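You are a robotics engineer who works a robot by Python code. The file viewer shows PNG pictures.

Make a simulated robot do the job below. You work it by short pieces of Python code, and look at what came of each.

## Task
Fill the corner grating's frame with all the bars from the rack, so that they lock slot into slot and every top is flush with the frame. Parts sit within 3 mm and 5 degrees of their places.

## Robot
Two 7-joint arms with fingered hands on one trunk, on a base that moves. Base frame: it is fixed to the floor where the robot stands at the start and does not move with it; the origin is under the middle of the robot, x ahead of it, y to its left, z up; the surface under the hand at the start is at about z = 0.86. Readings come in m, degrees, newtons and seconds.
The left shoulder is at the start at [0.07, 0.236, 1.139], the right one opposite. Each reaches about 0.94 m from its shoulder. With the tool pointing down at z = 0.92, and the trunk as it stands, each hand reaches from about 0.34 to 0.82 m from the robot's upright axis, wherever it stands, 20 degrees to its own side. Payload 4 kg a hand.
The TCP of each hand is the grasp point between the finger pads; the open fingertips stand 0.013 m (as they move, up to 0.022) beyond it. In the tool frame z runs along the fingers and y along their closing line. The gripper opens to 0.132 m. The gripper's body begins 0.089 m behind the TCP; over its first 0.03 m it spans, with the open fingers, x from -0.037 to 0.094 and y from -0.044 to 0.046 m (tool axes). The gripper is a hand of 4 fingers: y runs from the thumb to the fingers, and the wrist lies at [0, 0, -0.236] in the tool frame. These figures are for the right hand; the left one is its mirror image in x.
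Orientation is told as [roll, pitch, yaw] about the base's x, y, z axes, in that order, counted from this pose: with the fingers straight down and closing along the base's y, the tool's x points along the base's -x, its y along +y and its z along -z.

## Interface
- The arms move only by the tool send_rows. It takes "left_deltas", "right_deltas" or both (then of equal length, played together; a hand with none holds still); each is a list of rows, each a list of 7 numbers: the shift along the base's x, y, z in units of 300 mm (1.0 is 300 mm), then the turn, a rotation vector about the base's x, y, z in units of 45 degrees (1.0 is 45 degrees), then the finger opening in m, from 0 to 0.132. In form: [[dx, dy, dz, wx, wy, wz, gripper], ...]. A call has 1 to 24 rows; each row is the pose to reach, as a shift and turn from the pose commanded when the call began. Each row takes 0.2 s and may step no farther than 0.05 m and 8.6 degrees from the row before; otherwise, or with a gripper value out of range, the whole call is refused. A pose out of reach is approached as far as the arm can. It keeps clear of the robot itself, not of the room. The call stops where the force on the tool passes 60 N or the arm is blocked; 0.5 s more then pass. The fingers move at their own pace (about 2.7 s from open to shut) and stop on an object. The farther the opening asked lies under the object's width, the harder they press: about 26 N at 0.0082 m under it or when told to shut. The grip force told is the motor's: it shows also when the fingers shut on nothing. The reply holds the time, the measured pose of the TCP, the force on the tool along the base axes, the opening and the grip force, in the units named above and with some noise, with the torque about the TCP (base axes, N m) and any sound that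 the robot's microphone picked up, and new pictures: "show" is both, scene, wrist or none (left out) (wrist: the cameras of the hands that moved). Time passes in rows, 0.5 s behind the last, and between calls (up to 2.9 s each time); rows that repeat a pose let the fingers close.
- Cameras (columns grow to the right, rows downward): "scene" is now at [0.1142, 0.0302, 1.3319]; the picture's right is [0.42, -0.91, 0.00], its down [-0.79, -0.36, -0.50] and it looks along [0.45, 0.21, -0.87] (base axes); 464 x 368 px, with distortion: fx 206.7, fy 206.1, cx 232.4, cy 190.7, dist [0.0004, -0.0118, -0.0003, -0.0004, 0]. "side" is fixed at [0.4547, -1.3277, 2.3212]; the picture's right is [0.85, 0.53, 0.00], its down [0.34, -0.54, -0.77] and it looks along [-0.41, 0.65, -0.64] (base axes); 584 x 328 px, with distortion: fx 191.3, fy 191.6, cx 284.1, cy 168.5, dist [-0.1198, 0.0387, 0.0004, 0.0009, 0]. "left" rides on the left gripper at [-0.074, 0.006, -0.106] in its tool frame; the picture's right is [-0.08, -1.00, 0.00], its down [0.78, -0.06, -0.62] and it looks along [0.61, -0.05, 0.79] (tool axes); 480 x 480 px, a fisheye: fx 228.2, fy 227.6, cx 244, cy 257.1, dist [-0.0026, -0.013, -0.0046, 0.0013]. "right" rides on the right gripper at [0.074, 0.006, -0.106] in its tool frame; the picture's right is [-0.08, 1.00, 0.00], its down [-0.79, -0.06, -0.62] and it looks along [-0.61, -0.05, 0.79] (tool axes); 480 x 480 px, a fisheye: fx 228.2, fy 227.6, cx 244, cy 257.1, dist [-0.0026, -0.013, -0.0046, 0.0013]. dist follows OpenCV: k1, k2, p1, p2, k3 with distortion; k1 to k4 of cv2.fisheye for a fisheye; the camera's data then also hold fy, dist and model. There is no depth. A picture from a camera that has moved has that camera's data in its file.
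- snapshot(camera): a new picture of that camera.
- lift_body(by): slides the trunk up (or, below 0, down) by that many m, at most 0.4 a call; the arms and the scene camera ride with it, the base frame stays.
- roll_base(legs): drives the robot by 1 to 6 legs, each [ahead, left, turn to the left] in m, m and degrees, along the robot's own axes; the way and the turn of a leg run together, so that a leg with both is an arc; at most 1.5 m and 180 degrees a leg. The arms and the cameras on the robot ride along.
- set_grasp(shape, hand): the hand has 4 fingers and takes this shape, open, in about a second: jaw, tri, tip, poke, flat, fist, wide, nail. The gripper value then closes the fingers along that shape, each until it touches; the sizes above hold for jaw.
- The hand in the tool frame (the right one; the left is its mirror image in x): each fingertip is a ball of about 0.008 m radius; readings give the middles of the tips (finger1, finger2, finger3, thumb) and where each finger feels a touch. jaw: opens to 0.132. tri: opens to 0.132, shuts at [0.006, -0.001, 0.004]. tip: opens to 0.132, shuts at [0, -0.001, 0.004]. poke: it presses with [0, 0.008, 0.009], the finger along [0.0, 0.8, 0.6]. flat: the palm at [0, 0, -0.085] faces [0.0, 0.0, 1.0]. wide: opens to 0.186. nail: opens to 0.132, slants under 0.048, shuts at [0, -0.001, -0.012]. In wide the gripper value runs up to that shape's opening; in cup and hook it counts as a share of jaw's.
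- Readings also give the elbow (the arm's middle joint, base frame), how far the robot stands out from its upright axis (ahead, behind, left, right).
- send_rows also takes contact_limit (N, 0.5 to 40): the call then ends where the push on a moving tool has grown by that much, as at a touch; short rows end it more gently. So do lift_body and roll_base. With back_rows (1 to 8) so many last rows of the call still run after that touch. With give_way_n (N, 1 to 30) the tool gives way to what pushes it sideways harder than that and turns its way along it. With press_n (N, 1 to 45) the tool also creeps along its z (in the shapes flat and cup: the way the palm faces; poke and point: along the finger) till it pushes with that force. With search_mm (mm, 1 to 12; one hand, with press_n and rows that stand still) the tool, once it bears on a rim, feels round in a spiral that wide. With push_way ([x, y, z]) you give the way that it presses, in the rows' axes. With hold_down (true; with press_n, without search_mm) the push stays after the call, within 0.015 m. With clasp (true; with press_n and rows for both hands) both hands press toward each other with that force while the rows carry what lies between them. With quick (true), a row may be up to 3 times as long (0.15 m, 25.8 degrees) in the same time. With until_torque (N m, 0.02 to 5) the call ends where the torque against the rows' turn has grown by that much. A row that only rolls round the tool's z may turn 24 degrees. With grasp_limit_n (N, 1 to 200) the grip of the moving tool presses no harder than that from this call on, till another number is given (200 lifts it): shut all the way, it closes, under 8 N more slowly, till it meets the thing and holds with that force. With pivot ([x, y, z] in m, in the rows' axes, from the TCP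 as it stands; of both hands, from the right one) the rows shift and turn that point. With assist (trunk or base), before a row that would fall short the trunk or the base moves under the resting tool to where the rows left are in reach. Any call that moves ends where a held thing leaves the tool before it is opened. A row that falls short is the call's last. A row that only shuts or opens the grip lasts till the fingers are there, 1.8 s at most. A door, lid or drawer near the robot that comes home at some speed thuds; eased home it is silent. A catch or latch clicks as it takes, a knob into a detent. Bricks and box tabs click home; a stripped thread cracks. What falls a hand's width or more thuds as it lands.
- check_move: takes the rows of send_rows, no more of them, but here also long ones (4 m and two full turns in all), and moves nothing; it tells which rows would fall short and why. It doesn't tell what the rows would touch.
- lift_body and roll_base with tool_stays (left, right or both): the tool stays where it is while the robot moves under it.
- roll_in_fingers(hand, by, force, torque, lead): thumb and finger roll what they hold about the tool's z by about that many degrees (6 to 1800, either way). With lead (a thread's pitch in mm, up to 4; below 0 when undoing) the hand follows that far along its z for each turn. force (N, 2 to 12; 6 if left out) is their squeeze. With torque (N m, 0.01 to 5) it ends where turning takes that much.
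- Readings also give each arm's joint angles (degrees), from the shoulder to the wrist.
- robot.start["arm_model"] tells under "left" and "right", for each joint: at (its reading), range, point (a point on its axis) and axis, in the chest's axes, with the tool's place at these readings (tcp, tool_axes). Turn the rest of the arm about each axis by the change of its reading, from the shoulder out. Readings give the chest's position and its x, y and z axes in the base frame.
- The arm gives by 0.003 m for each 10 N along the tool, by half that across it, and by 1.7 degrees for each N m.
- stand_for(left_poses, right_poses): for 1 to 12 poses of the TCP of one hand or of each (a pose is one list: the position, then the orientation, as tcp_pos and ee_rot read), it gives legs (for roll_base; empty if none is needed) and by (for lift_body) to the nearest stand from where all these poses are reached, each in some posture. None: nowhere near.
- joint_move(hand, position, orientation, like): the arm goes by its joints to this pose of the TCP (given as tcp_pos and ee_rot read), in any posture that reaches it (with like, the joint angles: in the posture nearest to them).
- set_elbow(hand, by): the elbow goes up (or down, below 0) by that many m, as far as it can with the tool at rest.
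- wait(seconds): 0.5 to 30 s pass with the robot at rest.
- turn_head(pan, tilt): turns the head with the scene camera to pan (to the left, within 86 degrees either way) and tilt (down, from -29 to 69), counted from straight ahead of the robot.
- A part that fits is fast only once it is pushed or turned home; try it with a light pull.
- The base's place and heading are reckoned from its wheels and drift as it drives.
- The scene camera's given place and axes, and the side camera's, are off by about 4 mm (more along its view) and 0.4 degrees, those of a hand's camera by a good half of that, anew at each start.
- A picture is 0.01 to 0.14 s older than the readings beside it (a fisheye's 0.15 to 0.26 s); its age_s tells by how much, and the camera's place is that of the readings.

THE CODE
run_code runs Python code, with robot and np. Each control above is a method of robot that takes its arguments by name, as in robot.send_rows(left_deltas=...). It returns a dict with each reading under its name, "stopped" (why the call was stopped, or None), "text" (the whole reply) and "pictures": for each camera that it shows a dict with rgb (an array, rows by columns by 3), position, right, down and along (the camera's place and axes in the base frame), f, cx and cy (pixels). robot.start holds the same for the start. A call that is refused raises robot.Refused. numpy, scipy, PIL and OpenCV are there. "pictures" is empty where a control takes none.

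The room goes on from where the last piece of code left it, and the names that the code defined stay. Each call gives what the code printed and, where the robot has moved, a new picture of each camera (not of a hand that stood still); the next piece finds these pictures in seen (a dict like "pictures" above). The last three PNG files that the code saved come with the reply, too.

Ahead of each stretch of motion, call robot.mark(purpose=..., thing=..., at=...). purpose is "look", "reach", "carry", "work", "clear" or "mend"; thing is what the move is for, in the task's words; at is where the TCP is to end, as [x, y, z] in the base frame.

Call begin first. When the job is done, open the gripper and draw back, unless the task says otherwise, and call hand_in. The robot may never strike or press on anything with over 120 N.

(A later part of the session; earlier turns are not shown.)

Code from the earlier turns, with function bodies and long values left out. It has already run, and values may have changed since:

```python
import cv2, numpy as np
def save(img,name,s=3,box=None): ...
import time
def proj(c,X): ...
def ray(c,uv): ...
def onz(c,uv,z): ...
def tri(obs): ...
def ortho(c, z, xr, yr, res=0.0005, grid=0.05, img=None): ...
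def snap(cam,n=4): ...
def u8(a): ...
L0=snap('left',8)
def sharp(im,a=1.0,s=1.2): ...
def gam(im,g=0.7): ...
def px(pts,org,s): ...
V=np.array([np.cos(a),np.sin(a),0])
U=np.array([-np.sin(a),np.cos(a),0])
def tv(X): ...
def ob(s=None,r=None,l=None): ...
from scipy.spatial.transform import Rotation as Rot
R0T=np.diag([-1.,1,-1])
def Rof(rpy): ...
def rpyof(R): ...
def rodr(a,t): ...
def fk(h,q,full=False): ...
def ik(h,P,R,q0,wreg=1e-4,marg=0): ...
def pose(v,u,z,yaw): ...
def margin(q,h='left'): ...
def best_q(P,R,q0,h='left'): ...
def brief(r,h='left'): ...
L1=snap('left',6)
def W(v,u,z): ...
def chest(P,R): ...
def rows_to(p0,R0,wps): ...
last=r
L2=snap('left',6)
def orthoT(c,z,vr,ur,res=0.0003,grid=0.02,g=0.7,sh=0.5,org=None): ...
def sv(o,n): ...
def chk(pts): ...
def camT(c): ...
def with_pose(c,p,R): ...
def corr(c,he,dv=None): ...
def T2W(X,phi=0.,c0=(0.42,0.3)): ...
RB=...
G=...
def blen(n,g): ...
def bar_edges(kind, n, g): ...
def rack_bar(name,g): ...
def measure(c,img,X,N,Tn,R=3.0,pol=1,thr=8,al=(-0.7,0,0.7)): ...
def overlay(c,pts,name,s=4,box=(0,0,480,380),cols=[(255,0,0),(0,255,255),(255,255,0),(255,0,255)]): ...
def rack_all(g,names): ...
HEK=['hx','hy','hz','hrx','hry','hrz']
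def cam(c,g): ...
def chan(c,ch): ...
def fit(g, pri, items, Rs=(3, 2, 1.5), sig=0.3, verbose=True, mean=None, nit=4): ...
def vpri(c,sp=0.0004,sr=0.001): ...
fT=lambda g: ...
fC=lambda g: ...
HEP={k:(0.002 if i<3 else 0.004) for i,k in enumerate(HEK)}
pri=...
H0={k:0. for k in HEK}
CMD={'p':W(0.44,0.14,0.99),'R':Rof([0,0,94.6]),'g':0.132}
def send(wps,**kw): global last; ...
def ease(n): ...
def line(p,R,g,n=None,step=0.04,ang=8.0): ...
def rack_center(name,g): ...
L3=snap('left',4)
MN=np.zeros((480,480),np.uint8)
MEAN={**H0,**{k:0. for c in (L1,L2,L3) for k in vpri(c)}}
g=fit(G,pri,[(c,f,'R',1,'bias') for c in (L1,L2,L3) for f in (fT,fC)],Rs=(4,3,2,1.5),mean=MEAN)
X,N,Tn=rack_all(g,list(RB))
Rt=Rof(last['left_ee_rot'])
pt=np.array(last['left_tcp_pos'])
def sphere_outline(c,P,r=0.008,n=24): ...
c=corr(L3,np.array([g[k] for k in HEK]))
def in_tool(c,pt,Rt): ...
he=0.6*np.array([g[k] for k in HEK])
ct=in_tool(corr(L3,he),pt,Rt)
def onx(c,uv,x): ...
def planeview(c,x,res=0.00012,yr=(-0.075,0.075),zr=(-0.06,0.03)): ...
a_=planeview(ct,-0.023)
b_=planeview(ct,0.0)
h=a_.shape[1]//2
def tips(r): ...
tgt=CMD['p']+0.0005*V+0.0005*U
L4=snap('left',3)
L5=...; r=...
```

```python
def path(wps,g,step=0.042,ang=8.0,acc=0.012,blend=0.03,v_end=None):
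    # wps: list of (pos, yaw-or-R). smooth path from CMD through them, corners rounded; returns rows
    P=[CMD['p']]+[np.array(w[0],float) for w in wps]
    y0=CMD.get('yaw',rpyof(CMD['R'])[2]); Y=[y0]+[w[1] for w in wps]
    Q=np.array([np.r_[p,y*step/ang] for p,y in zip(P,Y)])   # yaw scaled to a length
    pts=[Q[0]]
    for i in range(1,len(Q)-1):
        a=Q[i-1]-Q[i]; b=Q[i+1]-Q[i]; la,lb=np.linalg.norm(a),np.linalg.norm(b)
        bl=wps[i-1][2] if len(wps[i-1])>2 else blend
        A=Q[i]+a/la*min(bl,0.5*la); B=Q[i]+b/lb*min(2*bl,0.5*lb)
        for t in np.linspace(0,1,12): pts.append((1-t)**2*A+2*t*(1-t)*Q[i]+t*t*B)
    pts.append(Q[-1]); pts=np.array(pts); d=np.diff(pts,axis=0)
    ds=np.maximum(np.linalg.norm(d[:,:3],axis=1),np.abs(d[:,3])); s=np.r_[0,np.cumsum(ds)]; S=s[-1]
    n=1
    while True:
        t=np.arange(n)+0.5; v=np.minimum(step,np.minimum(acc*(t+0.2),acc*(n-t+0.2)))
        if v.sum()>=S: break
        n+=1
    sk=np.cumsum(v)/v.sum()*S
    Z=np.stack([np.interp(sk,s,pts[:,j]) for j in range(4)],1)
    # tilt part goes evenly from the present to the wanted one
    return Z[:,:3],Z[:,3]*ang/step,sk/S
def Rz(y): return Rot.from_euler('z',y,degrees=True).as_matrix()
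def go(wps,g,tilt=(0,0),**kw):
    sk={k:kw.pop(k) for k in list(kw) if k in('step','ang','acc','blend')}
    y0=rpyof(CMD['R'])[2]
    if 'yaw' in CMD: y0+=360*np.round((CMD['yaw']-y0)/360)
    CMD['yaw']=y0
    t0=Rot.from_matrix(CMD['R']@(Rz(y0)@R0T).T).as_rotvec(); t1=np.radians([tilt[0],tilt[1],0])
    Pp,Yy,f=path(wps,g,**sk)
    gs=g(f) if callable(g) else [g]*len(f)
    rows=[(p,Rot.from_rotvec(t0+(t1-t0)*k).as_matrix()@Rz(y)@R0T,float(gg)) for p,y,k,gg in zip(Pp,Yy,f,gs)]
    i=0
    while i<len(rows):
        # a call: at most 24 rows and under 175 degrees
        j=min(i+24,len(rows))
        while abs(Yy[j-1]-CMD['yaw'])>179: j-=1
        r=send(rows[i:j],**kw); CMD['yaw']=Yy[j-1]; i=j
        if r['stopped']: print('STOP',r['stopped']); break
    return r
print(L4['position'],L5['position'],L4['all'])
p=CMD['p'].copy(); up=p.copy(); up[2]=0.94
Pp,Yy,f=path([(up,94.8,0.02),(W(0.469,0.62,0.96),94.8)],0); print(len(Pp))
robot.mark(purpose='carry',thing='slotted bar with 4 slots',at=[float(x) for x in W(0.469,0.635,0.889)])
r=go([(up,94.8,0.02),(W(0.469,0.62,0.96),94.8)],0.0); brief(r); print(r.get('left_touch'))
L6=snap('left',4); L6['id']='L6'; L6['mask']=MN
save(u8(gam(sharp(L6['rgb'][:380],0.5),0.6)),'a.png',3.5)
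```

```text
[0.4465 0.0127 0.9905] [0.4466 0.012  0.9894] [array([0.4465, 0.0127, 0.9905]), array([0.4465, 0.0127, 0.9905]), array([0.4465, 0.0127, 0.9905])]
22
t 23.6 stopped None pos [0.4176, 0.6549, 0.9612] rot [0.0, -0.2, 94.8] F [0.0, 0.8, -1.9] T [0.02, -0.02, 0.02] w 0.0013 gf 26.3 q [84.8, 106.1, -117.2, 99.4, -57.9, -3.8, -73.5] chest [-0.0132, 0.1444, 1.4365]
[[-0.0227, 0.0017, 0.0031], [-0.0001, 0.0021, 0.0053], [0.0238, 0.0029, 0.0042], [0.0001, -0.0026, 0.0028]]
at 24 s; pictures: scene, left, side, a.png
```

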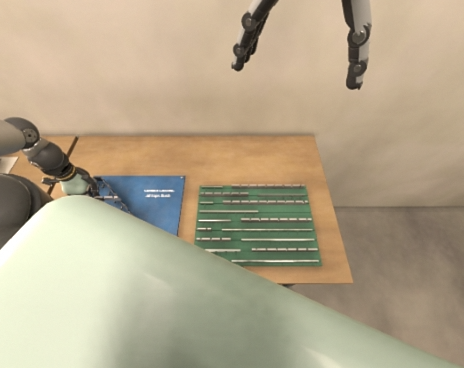

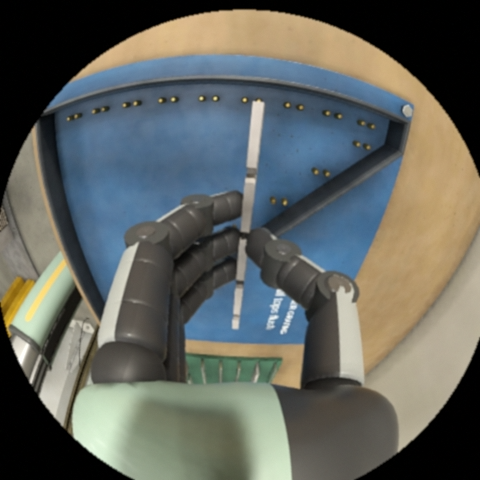

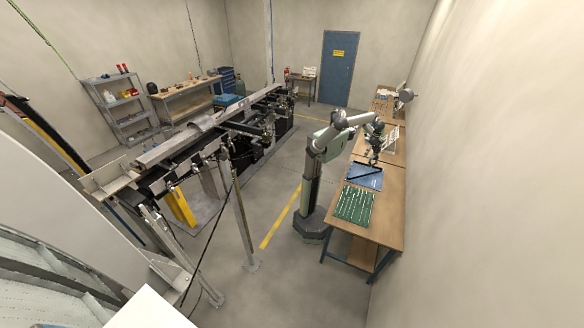

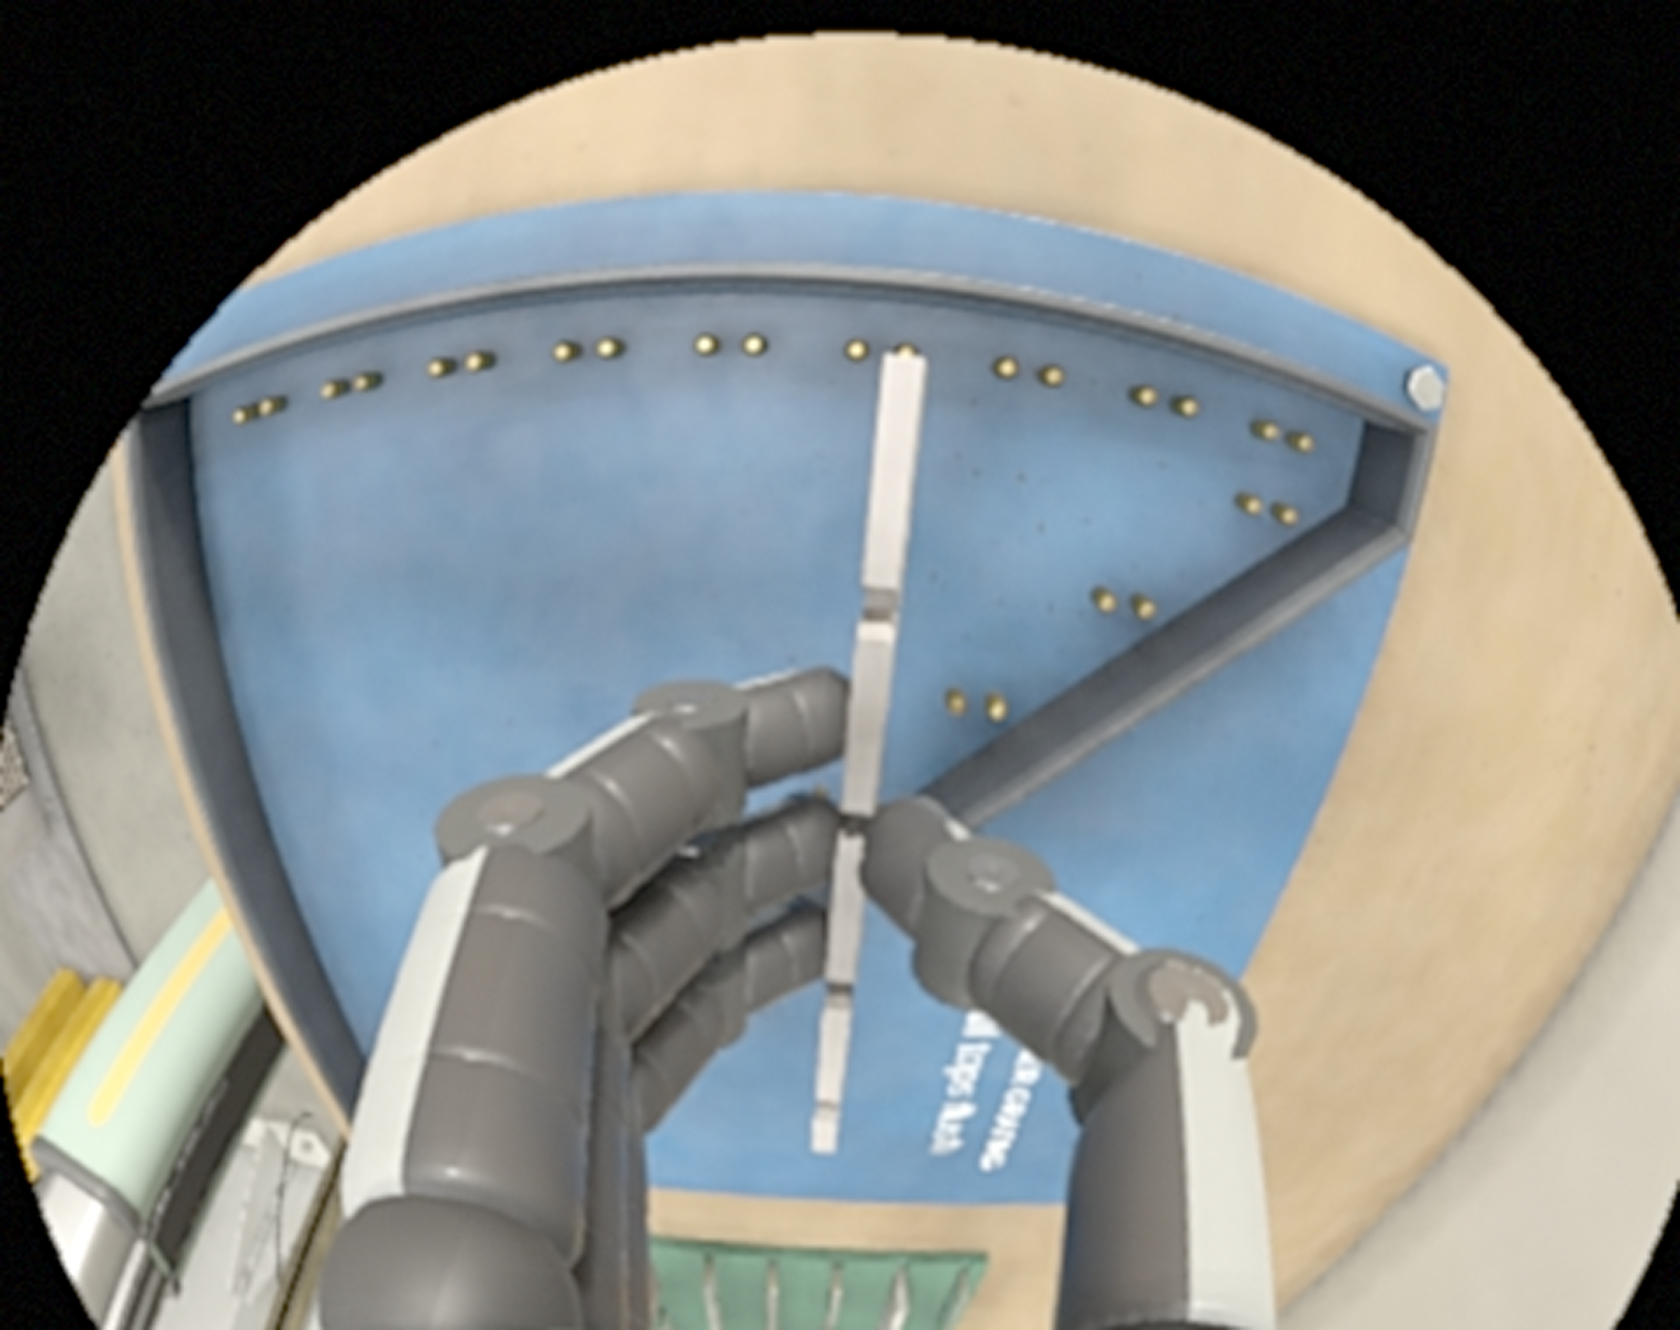

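```python
G6=dict(G); 
for k in HEK: G6[k]=0.6*G[k]
c=cam(L6,G6)
sv(orthoT(c,0.866,(0.23,0.63),(0.50,0.76),res=0.00025,g=0.6).transpose(1,0,2)[::1].copy(),'a.png')
save(u8(gam(sharp(L6['rgb'],0.5),0.55)),'b.png',9,(230,70,430,230))
print(tv(c['position']))
```

```text
[0.4644 0.6942 1.0668]
at 24 s; pictures: a.png, b.png
```

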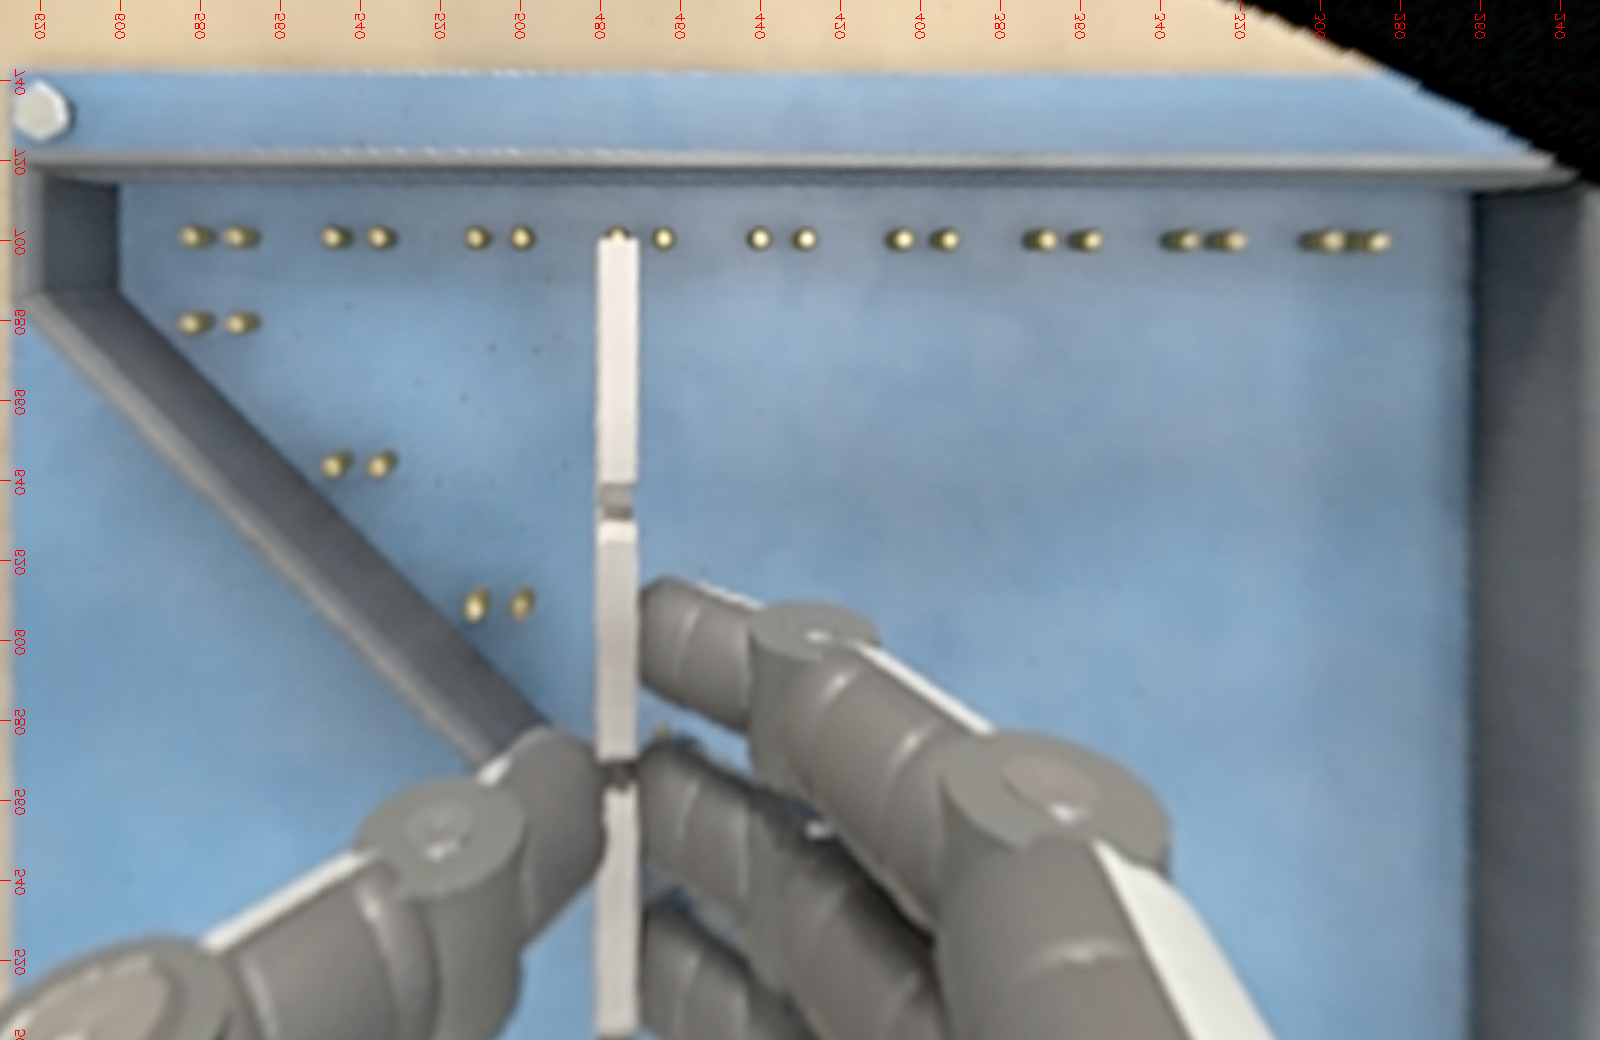

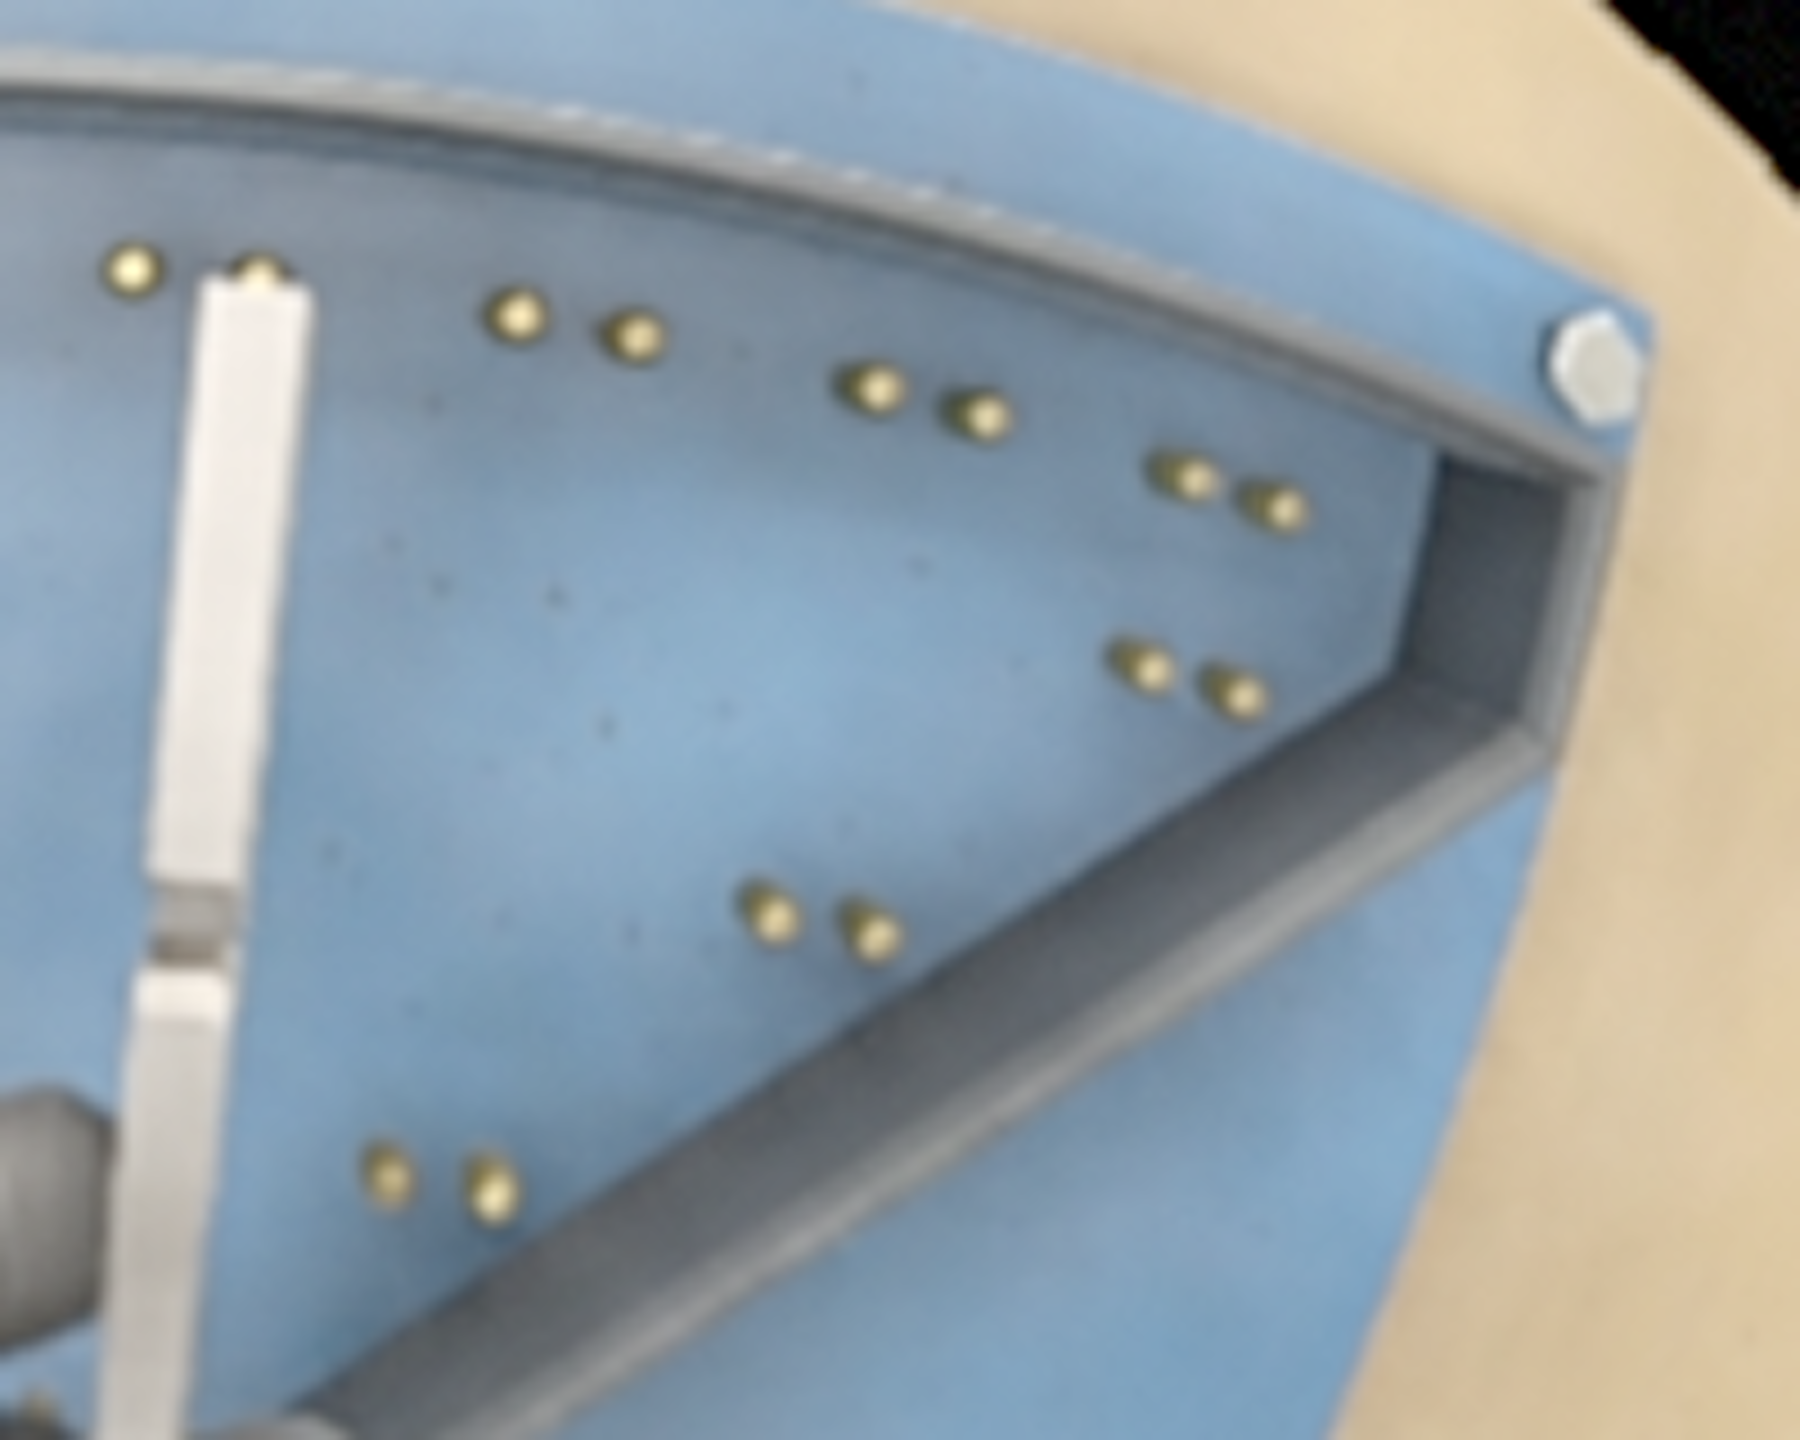

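```python
G.update(fv=0.255,fu=0.7145,fphi=0.,zP=0.860,zF=0.888,ps=0.0112,pl=0.0135,ph=0.0355,zd=0.867,pr=0.0025,r0=0.036,hy=G['hy'],hs=0.3785,sw=0.350,wt=0.004,ch=0.0015,bf=0.,bp=0.)
def F2W(A,g):
    # frame coords: a from the near wall, b from the left wall (toward the right), z
    A=np.asarray(A,float)
    return T2W(np.stack([g['fv']+A[...,0],g['fu']-A[...,1],A[...,2]],-1),g['fphi'],(0.42,0.62))
def W2F(X,g):
    T=tv(X); a=T[...,0]-0.42; b=T[...,1]-0.62; ph=-g['fphi']
    v=0.42+a*np.cos(ph)-b*np.sin(ph); u=0.62+a*np.sin(ph)+b*np.cos(ph)
    return np.stack([v-g['fv'],g['fu']-u,T[...,2]],-1)
def pins(g):
    o=[]
    for i in range(9):
        for b in (g['pl'],g['ph']+(8-i)*g['p']):
            for s in (-1,1): o.append((g['r0']+i*g['p']+s*g['ps']/2,b,g['zd']))
    return np.array(o)
def f_pins(c,skip=()):
    cp=c['position']
    P0=F2W(pins(G),G); d=P0-cp; d/=np.linalg.norm(d,axis=1,keepdims=True)
    lat=np.cross(d,[0,0,1.]); lat/=np.linalg.norm(lat,axis=1,keepdims=True); far=np.cross(lat,d); far*=np.sign(far[:,2:3])
    ang=np.degrees(np.arccos(-d[:,2])); idx=[];N=[]
    for i in range(len(P0)):
        if i//4 in skip or ang[i]>58: continue
        for t in ([0,45,90,135,180]+([225,270,315] if ang[i]<10 else [])):
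            idx.append(i); N.append(np.cos(np.radians(t))*lat[i]+np.sin(np.radians(t))*far[i])
    idx=np.array(idx,int);N=np.array(N).reshape(-1,3); Tn=np.cross(d[idx],N)
    return lambda g:(F2W(pins(g),g)[idx]+g['pr']*N,1e-3*N,1e-3*Tn)
def walls(g):
    s=g['sw']; h=g['hs']-s
    return [((0,0),(s,0)),((s,0),(s,h)),((s,h),(h,s)),((h,s),(0,s)),((0,s),(0,0))]
def f_walls(c,inner=True):
    cp=W2F(c['position'],G); sel=[]
    for k,(A,B) in enumerate(walls(G)):
        A=np.array(A);B=np.array(B); L=np.linalg.norm(B-A); t=(B-A)/L; n=np.array([-t[1],t[0]])  # inward
        dist=(cp[:2]-A)@n
        for f in np.arange(0.012,L-0.011,0.008)/L:
            if inner and dist>0.04: sel.append((k,f,0))       # inner foot
            if inner and dist<-0.04: sel.append((k,f,1))      # inner top
            if dist>0.004: sel.append((k,f,2))                # outer top
            if dist<-0.03: sel.append((k,f,3))                # outer foot
    sel=np.array(sel); ki=sel[:,0].astype(int); ty=sel[:,2].astype(int)
    def fun(g):
        Wl=np.array(walls(g)); A=Wl[ki,0];B=Wl[ki,1]; t=(B-A); t/=np.linalg.norm(t,axis=1,keepdims=True); n=np.stack([-t[:,1],t[:,0]],1)
        off=np.array([0,0,-g['wt'],-g['wt']])[ty]; z=np.array([g['zP'],g['zF']-g['ch'],g['zF'],g['zP']])[ty]; sg=np.array([1,1,-1,-1])[ty]
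        P=np.c_[A+sel[:,1:2]*(B-A)+off[:,None]*n,z]; X=F2W(P,g)
        return X,F2W(P+1e-3*np.c_[sg[:,None]*n,0*z],g)-X,F2W(P+1e-3*np.c_[t,0*z],g)-X
    return fun
MC=np.zeros((480,480),np.uint8)
cv2.fillPoly(MC,[np.array([(85,380),(100,300),(120,225),(180,188),(238,185),(243,190),(236,290),(190,325),(190,380)]),np.array([(245,228),(262,222),(305,243),(362,280),(366,380),(298,380),(300,315),(258,275),(243,250)])],1)
def barmask(m,top=95):
    m=m.copy(); cv2.fillPoly(m,[np.array([(250+(95-top)*0.1,top),(270+(95-top)*0.1,top),(242,380),(222,380)]).astype(np.int32)],1); return m
L6['mask']=barmask(MC)
for k in HEK: G[k]=G6[k]
for c in (L0,L1,L6):
    for k in vpri(c): G[k]=0.
overlay(L6,[proj(cam(L6,G),f_walls(L6)(G)[0]),proj(cam(L6,G),f_pins(L6)(G)[0])],'a.png',4,(20,50,440,340))
overlay(L0,[proj(cam(L0,G),f_walls(L0)(G)[0]),proj(cam(L0,G),f_pins(L0)(G)[0])],'b.png',6,(70,55,290,245))
```

```text
at 24 s; pictures: a.png, b.png
```

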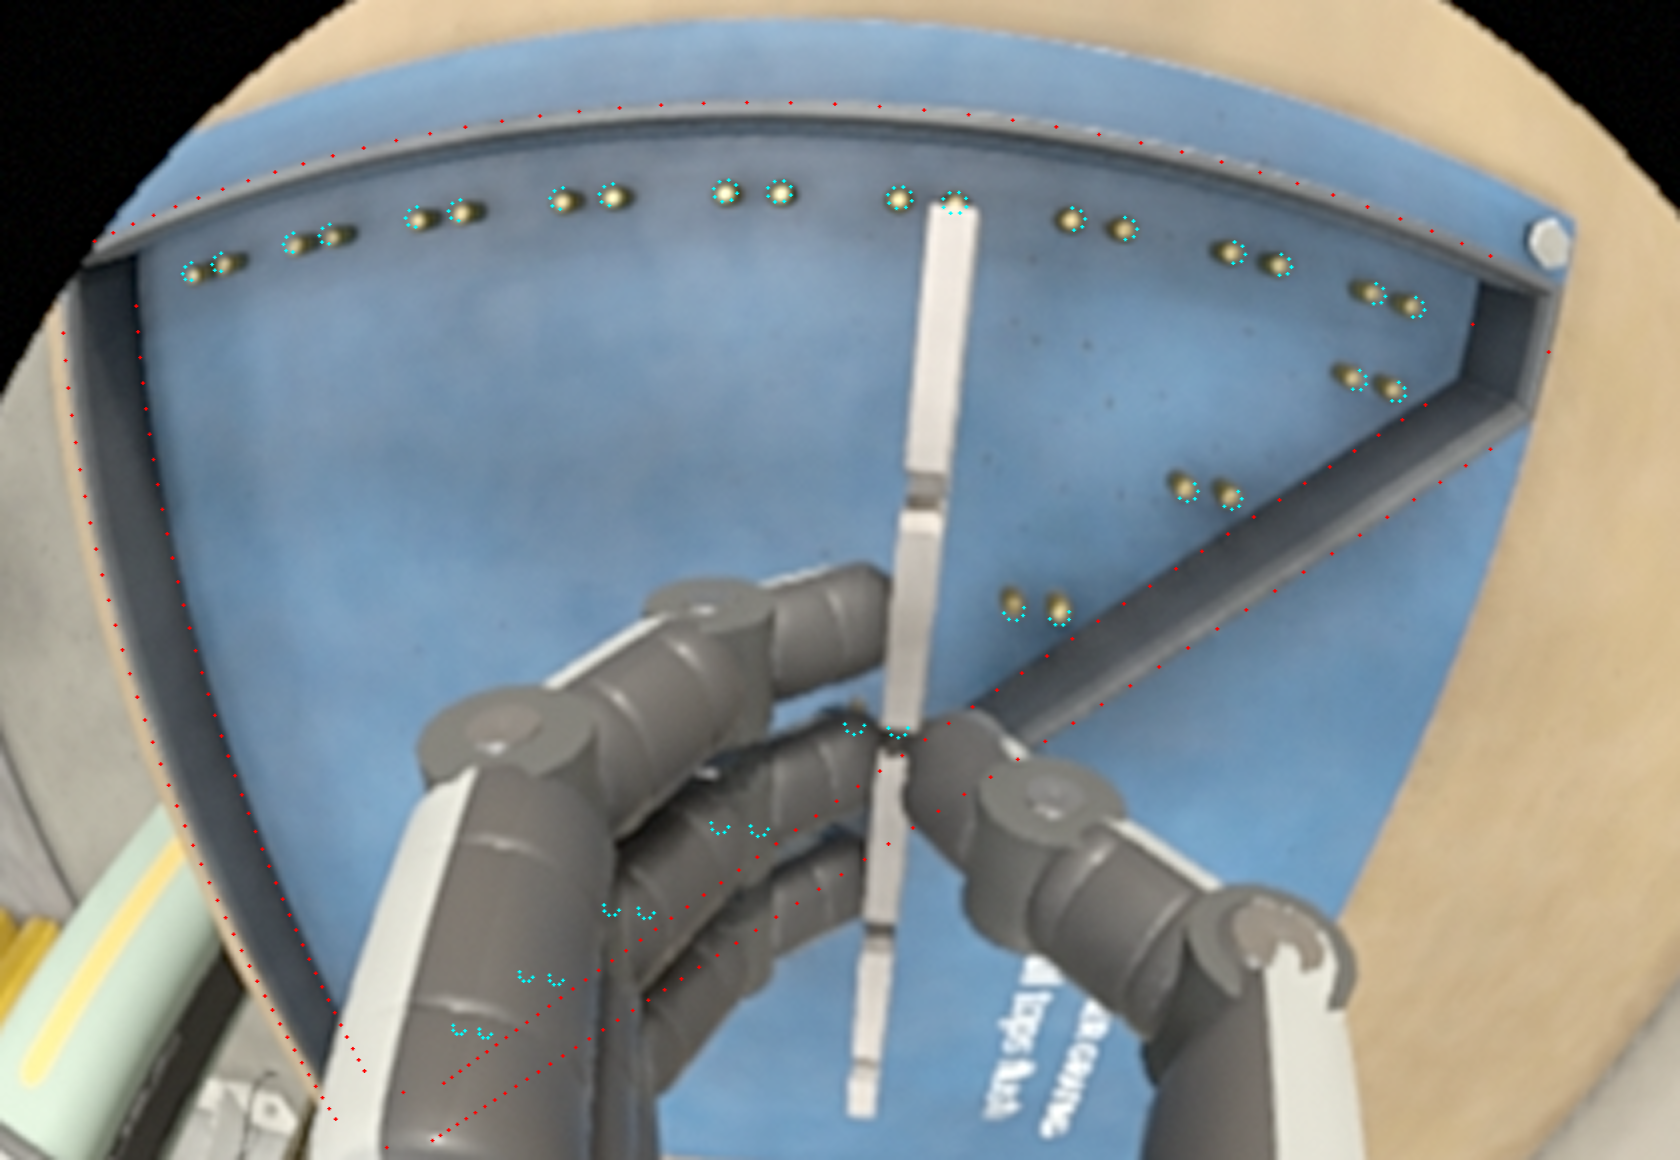

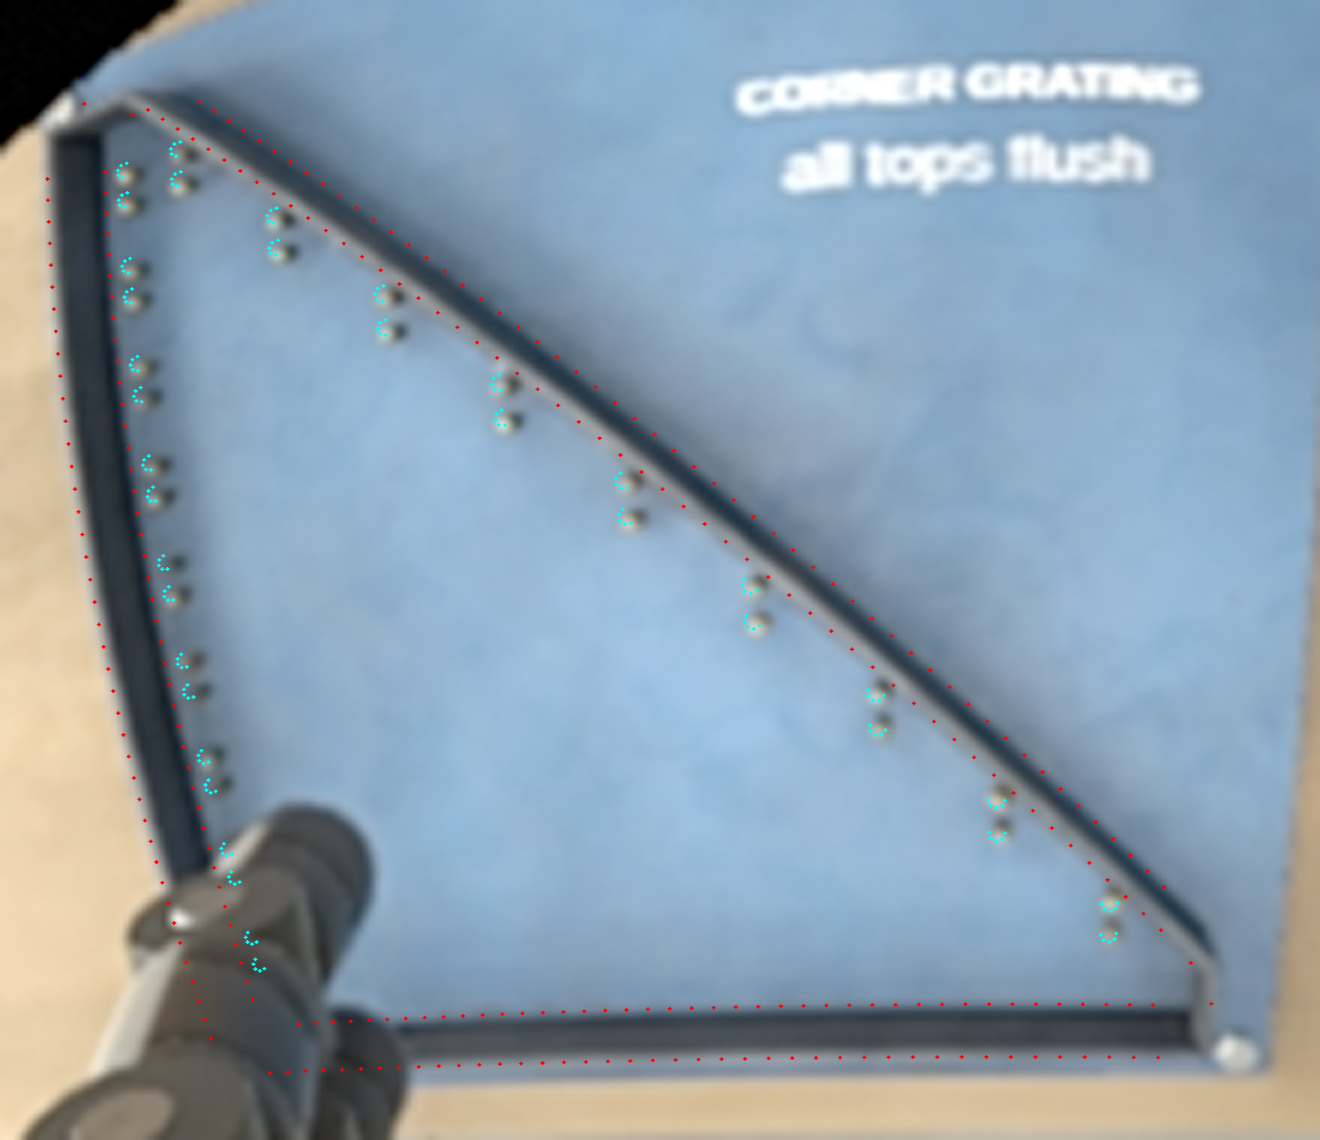

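```python
def f_walls(c,types):
    cp=W2F(c['position'],G); sel=[]
    for k,(A,B) in enumerate(walls(G)):
        A=np.array(A);B=np.array(B); L=np.linalg.norm(B-A); t=(B-A)/L; n=np.array([-t[1],t[0]])
        dist=(cp[:2]-A)@n
        for f in np.arange(0.012,L-0.011,0.008)/L:
            if dist>0.04: sel.append((k,f,0))
            if dist<-0.04: sel.append((k,f,1))
            if dist>0.004 and (k==2 or dist<0.10): sel.append((k,f,2))
            if dist<-0.03: sel.append((k,f,3))
    sel=np.array([s for s in sel if s[2] in types]).reshape(-1,3); ki=sel[:,0].astype(int); ty=sel[:,2].astype(int)
    def fun(g):
        Wl=np.array(walls(g)); A=Wl[ki,0];B=Wl[ki,1]; t=(B-A); t/=np.linalg.norm(t,axis=1,keepdims=True); n=np.stack([-t[:,1],t[:,0]],1)
        off=np.array([0,0,-g['wt'],-g['wt']])[ty]; z=np.array([g['zP'],g['zF']-g['ch'],g['zF'],g['zP']])[ty]; sg=np.array([1,1,-1,-1])[ty]
        P=np.c_[A+sel[:,1:2]*(B-A)+off[:,None]*n,z]; X=F2W(P,g)
        return X,F2W(P+1e-3*np.c_[sg[:,None]*n,0*z],g)-X,F2W(P+1e-3*np.c_[t,0*z],g)-X
    return fun
def frame_items(c,skip=(),inner=True):
    it=[(c,f_pins(c,skip),'BR',-1,'biasp'),(c,f_walls(c,(0,3) if inner else (3,)),'B',-1,'biasf'),(c,f_walls(c,(1,2) if inner else (2,)),'BR',-1,'biast')]
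    return [i for i in it if len(i[1](G)[0])]
# a tall bar anywhere: pose keys pre+a,b,z (middle of its top, frame coords), yaw, pitch ; long end toward b=0
def tall_pts(n,g,pre,S):
    L=blen(n,g); s=S[:,0]-L/2; q=S[:,1]; y=g[pre+'yaw']; pt=g[pre+'pit']
    return F2W(np.stack([g[pre+'a']+q*np.cos(y)+s*np.sin(y),g[pre+'b']+s*np.cos(y)-q*np.sin(y),g[pre+'z']+s*pt],1),g)
def f_tall(c,n,pre,g0):
    E=bar_edges('T',n,g0); X=tall_pts(n,g0,pre,E); N=tall_pts(n,g0,pre,E[:,:2]+1e-3*E[:,2:])-X
    d=X-c['position']; keep=(E[:,2]==0)|(np.sum(d*N,1)>0.02*1e-3*0.1)|(E[:,0]<1e-6)|(E[:,0]>blen(n,g0)-1e-6)
    def fun(g):
        E=bar_edges('T',n,g)[keep]; X=tall_pts(n,g,pre,E)
        return X,tall_pts(n,g,pre,E[:,:2]+1e-3*E[:,2:])-X,tall_pts(n,g,pre,E[:,:2]+1e-3*np.c_[E[:,3],-E[:,2]])-X
    return fun
def nomask(c):
    d=dict(c); d.pop('mask',None); return d
for c in (L4,L5):
    for k in vpri(c): G[k]=0.
L4['mask']=L5['mask']=np.maximum(MN,MC)
def f_rack(c,kind,names=None):
    names=[n for n in (names or RB) if n[0]==kind]
    X,N,Tn=rack_all(G,names); keep=np.ones(len(X),bool)
    if kind=='T':
        E=np.concatenate([np.c_[bar_edges('T',RB[n][2],G),np.full(len(bar_edges('T',RB[n][2],G)),blen(RB[n][2],G))] for n in names])
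        keep=(E[:,2]==0)|(np.sum((X-c['position'])*N,1)>2e-6)|(E[:,0]<1e-6)|(E[:,0]>E[:,4]-1e-6)
    x=proj(c,X); keep&=(np.hypot(x[:,0]-244,x[:,1]-257)<242)&(x[:,1]<378)
    return lambda g:[a[keep] for a in rack_all(g,names)]
G.update(biasp=0.,biasf=0.,biast=0.)
FP=dict(fv=.004,fu=.004,fphi=.01,zP=.004,zF=.004,ps=.0005,pl=.002,ph=.002,zd=.004,pr=.0003,r0=.002,hs=.004,sw=.003,wt=.001,biasp=.3,biasf=.3,biast=.3)
RP=dict(p=.0005,a=.002,b=.002,w=.001,tT=.001,tC=.001,zT=.004,zC=.004,rv=.004,rp=.0005,uL=.004,uR=.004,rphi=.01,bias=.3)
pri={**FP,**RP,**HEP,**vpri(L0,0.005,0.01)}
for c in (L1,L2,L3,L4,L5,L6): pri.update(vpri(c,0.0006,0.002))
MEAN={k:0. for k in pri if k[0]=='L' or k in HEK}
items=[i for c in (L0,L1,L6) for i in frame_items(c)]+[(c,f_rack(c,k),'R',1,'bias') for c in (L0,L1,L2,L3,L4,L5) for k in 'TC']
t=time.time(); g=fit(G,pri,items,Rs=(4,3,2,1.5),mean=MEAN,verbose=2,nit=3); print(time.time()-t)
```

```text
med|r| px [('L0', 143, 0.08), ('L0', 119, 0.09), ('L0', 43, 0.1), ('L1', 82, 0.11), ('L1', 107, 0.06), ('L1', 44, 0.16), ('L6', 124, 0.05), ('L6', 52, 0.09), ('L6', 52, 0.06), ('L0', 275, 0.07), ('L0', 241, 0.13), ('L1', 238, 0.06), ('L1', 249, 0.14), ('L2', 282, 0.11), ('L2', 240, 0.11), ('L3', 145, 0.08), ('L3', 92, 0.1), ('L4', 110, 0.11), ('L4', 76, 0.1), ('L5', 109, 0.15), ('L5', 75, 0.11)]
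fv=254.06(0.71) fu=713.92(0.67) fphi=-0.33(1.01) zP=858.46(1.39) zF=887.61(1.40) ps=11.63(0.07) pl=13.39(0.29) ph=35.28(0.30) zd=864.89(1.36) pr=1.41(0.07) r0=35.38(0.31) hs=377.58(0.86) sw=350.35(0.65) wt=5.95(0.34) biasp=0.73(0.05) biasf=-0.27(0.11) biast=-0.32(0.11) p=35.93(0.04) a=35.00(0.07) b=16.00(0.09) w=7.33(0.09) tT=4.59(0.03) tC=3.64(0.04) zT=885.24(1.35) zC=875.19(1.35) rv=263.11(0.54) rp=37.97(0.04) uL=252.65(0.46) uR=-177.25(0.59) rphi=-0.72(0.99) bias=0.45(0.01) hx=1.28(0.43) hy=-0.63(0.91) hz=-1.65(1.10) hrx=-3.09(0.86) hry=5.25(0.98) hrz=-0.80(1.12) L0_0=-0.98(0.65) L0_1=-0.32(0.60) L0_2=0.66(0.34) L0_3=-1.44(1.01) L0_4=-3.51(1.27) L0_5=-2.13(0.84) L1_0=0.03(0.58) L1_1=-0.09(0.58) L1_2=0.70(0.34) L1_3=-0.30(0.97) L1_4=-0.20(1.05) L1_5=0.35(0.85) L2_0=1.37(0.30) L2_1=0.93(0.30) L2_2=-0.55(0.27) L2_3=1.47(0.92) L2_4=0.73(0.95) L2_5=1.57(0.83) L3_0=-0.78(0.33) L3_1=-0.27(0.33) L3_2=-0.12(0.27) L3_3=-0.25(1.01) L3_4=0.38(0.88) L3_5=1.13(0.86) L4_0=0.27(0.33) L4_1=-0.65(0.33) L4_2=-0.18(0.27) L4_3=-0.71(0.99) L4_4=-0.63(0.88) L4_5=-0.74(0.87) L5_0=-0.46(0.33) L5_1=0.52(0.33) L5_2=0.38(0.27) L5_3=-0.53(0.99) L5_4=-2.86(0.88) L5_5=0.72(0.87) L6_0=-0.37(0.55) L6_1=-0.45(0.54) L6_2=-0.16(0.36) L6_3=-1.03(1.18) L6_4=1.61(1.11) L6_5=-1.98(0.91)
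14.900123834609985
at 24 s; pictures: none, as the robot has not moved
```

```python
G.update({k:v for k,v in g.items() if not k.startswith('_')})
BEND=0.0005
def tall_target(n): return G['r0']+(9-n)*G['p'], BEND+blen(n,G)/2
def hand_from_cam(c,g):
    # tool pose that belongs to the fitted camera pose
    p,R=camT(cam(c,g)); he=np.array([g[k] for k in HEK])
    R=R@Rot.from_rotvec(he[3:]).as_matrix().T; p=p-R@he[:3]
    Rt=R@RCT.T; return p-Rt@PCT,Rt
PCT=np.array([-0.0738,0.0062,-0.1062]); RCT=np.array([[-0.0774,0.7851,0.6145],[-0.997,-0.0593,-0.0499],[-0.0027,-0.6165,0.7874]])
ms=[]
for c,rpy,p in ((L0,[-0.1,0,0],[0.3742,0.4476,1.163]),(L1,[-0.3,0.1,-19.8],[0.4878,0.4363,1.1621]),(L2,[0.2,0.4,94.3],[0.4269,0.174,0.9895]),(L3,[0.2,0.3,94.3],[0.4585,-0.0616,0.9179]),(L4,[0.1,-0.3,94.8],[0.4581,-0.061,0.8836]),(L5,[0.2,-0.3,94.8],[0.4569,-0.06,0.8834]),(L6,[0,-0.2,94.8],[0.4176,0.6549,0.9612])):
    pc,Rc=camT(c); Rt=Rof(rpy); ms.append((Rt.T@(pc-np.array(p)),Rt.T@Rc)); print(ms[-1][0])
PCT=np.mean([m[0] for m in ms],0); RCT=Rot.from_matrix([m[1] for m in ms]).mean().as_matrix()
def held_tall(c,n,x0=0.,flip=False,pic=None,extra=[],init=None):
    g0=dict(G); pt,Rt=hand_from_cam(c,g0)
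    A=W2F(pt+Rt@np.array([x0,0,-0.001]),g0); ax=W2F(pt+Rt@np.array([0.1,0,0]),g0)-W2F(pt,g0)
    if ax[1]<0: ax=-ax
    g0.update(Ha=A[0],Hb=A[1],Hz=A[2],Hyaw=np.arctan2(ax[0],ax[1]),Hpit=ax[2]/0.1)
    cb=nomask(c); cb['mask']=np.zeros((480,480),np.uint8); cb['mask'][228:250]=1
    hp=dict(Ha=.003,Hb=.004,Hz=.003,Hyaw=.02,Hpit=.02); vp=vpri(c,0.0015,0.004)
    g1=fit(g0,vp,frame_items(c,skip=SKIP)+extra,Rs=(4,2.5,1.5),verbose=False,nit=2)
    for k in ('Ha','Hb','Hz'): g1[k]=g0[k]+(W2F(hand_from_cam(c,g1)[0],g1)-W2F(pt,g0))[('Ha','Hb','Hz').index(k)]
    g2=fit(g1,hp,[(cb,f_tall(cam(c,g1),n,'H',g1),'R',1,'bias')],Rs=(6,4,2.5,1.5),verbose=False,nit=2)
    print('res',[(len(r),round(float(np.median(np.abs(r))*0.3),2)) for r in g1['_rs']+g2['_rs'] if len(r)],'view',np.round([g1[k]*1e3 for k in vp],1),'sd',np.round([g2['_sd'][k]*1e3 for k in hp],2))
    a,b=tall_target(n); pt,Rt=hand_from_cam(c,g2)
    B=F2W(np.array([g2['Ha'],g2['Hb'],g2['Hz']]),g2)
    print('bar off: da %.2f db %.2f  top above frame %.2f mm yaw %.2f pitch %.2f deg'%((g2['Ha']-a)*1e3,(g2['Hb']-b)*1e3,(g2['Hz']-G['zF'])*1e3,np.degrees(g2['Hyaw']),np.degrees(g2['Hpit'])),'| in tool',np.round(Rt.T@(B-pt)*1e3,2),'hand rpy',rpyof(Rt).round(2),'hand-cmd',np.round((pt-CMD['p'])*1e3,1))
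    if pic:
        cc=cam(c,g2); overlay(c,[proj(cc,f_tall(cc,n,'H',g2)(g2)[0])]+[np.concatenate([proj(cc,i[1](g2)[0]) for i in frame_items(c,skip=SKIP)])],pic,3,(40,0,440,380))
    return g2
SKIP=()
h=held_tall(L6,4,pic='a.png')
```

```text
[-0.0747  0.0059 -0.1055]
[-0.0739  0.006  -0.1058]
[-0.073   0.0065 -0.1065]
[-0.074   0.0067 -0.1057]
[-0.075   0.0056 -0.1065]
[-0.0732  0.0046 -0.1056]
[-0.0746  0.0057 -0.1055]
res [(121, 0.06), (52, 0.09), (52, 0.08), (31, 0.09)] view [-0.3 -0.5 -0.2 -1.   1.7 -2. ] sd [0.04 0.12 0.31 0.82 4.73]
bar off: da 0.16 db 15.31  top above frame 76.84 mm yaw -0.04 pitch -0.92 deg | in tool [ 0.39 -1.04 -3.53] hand rpy [ 0.15 -0.02 94.75] hand-cmd [-0.7 -1.   0.9]
at 24 s; pictures: a.png
```

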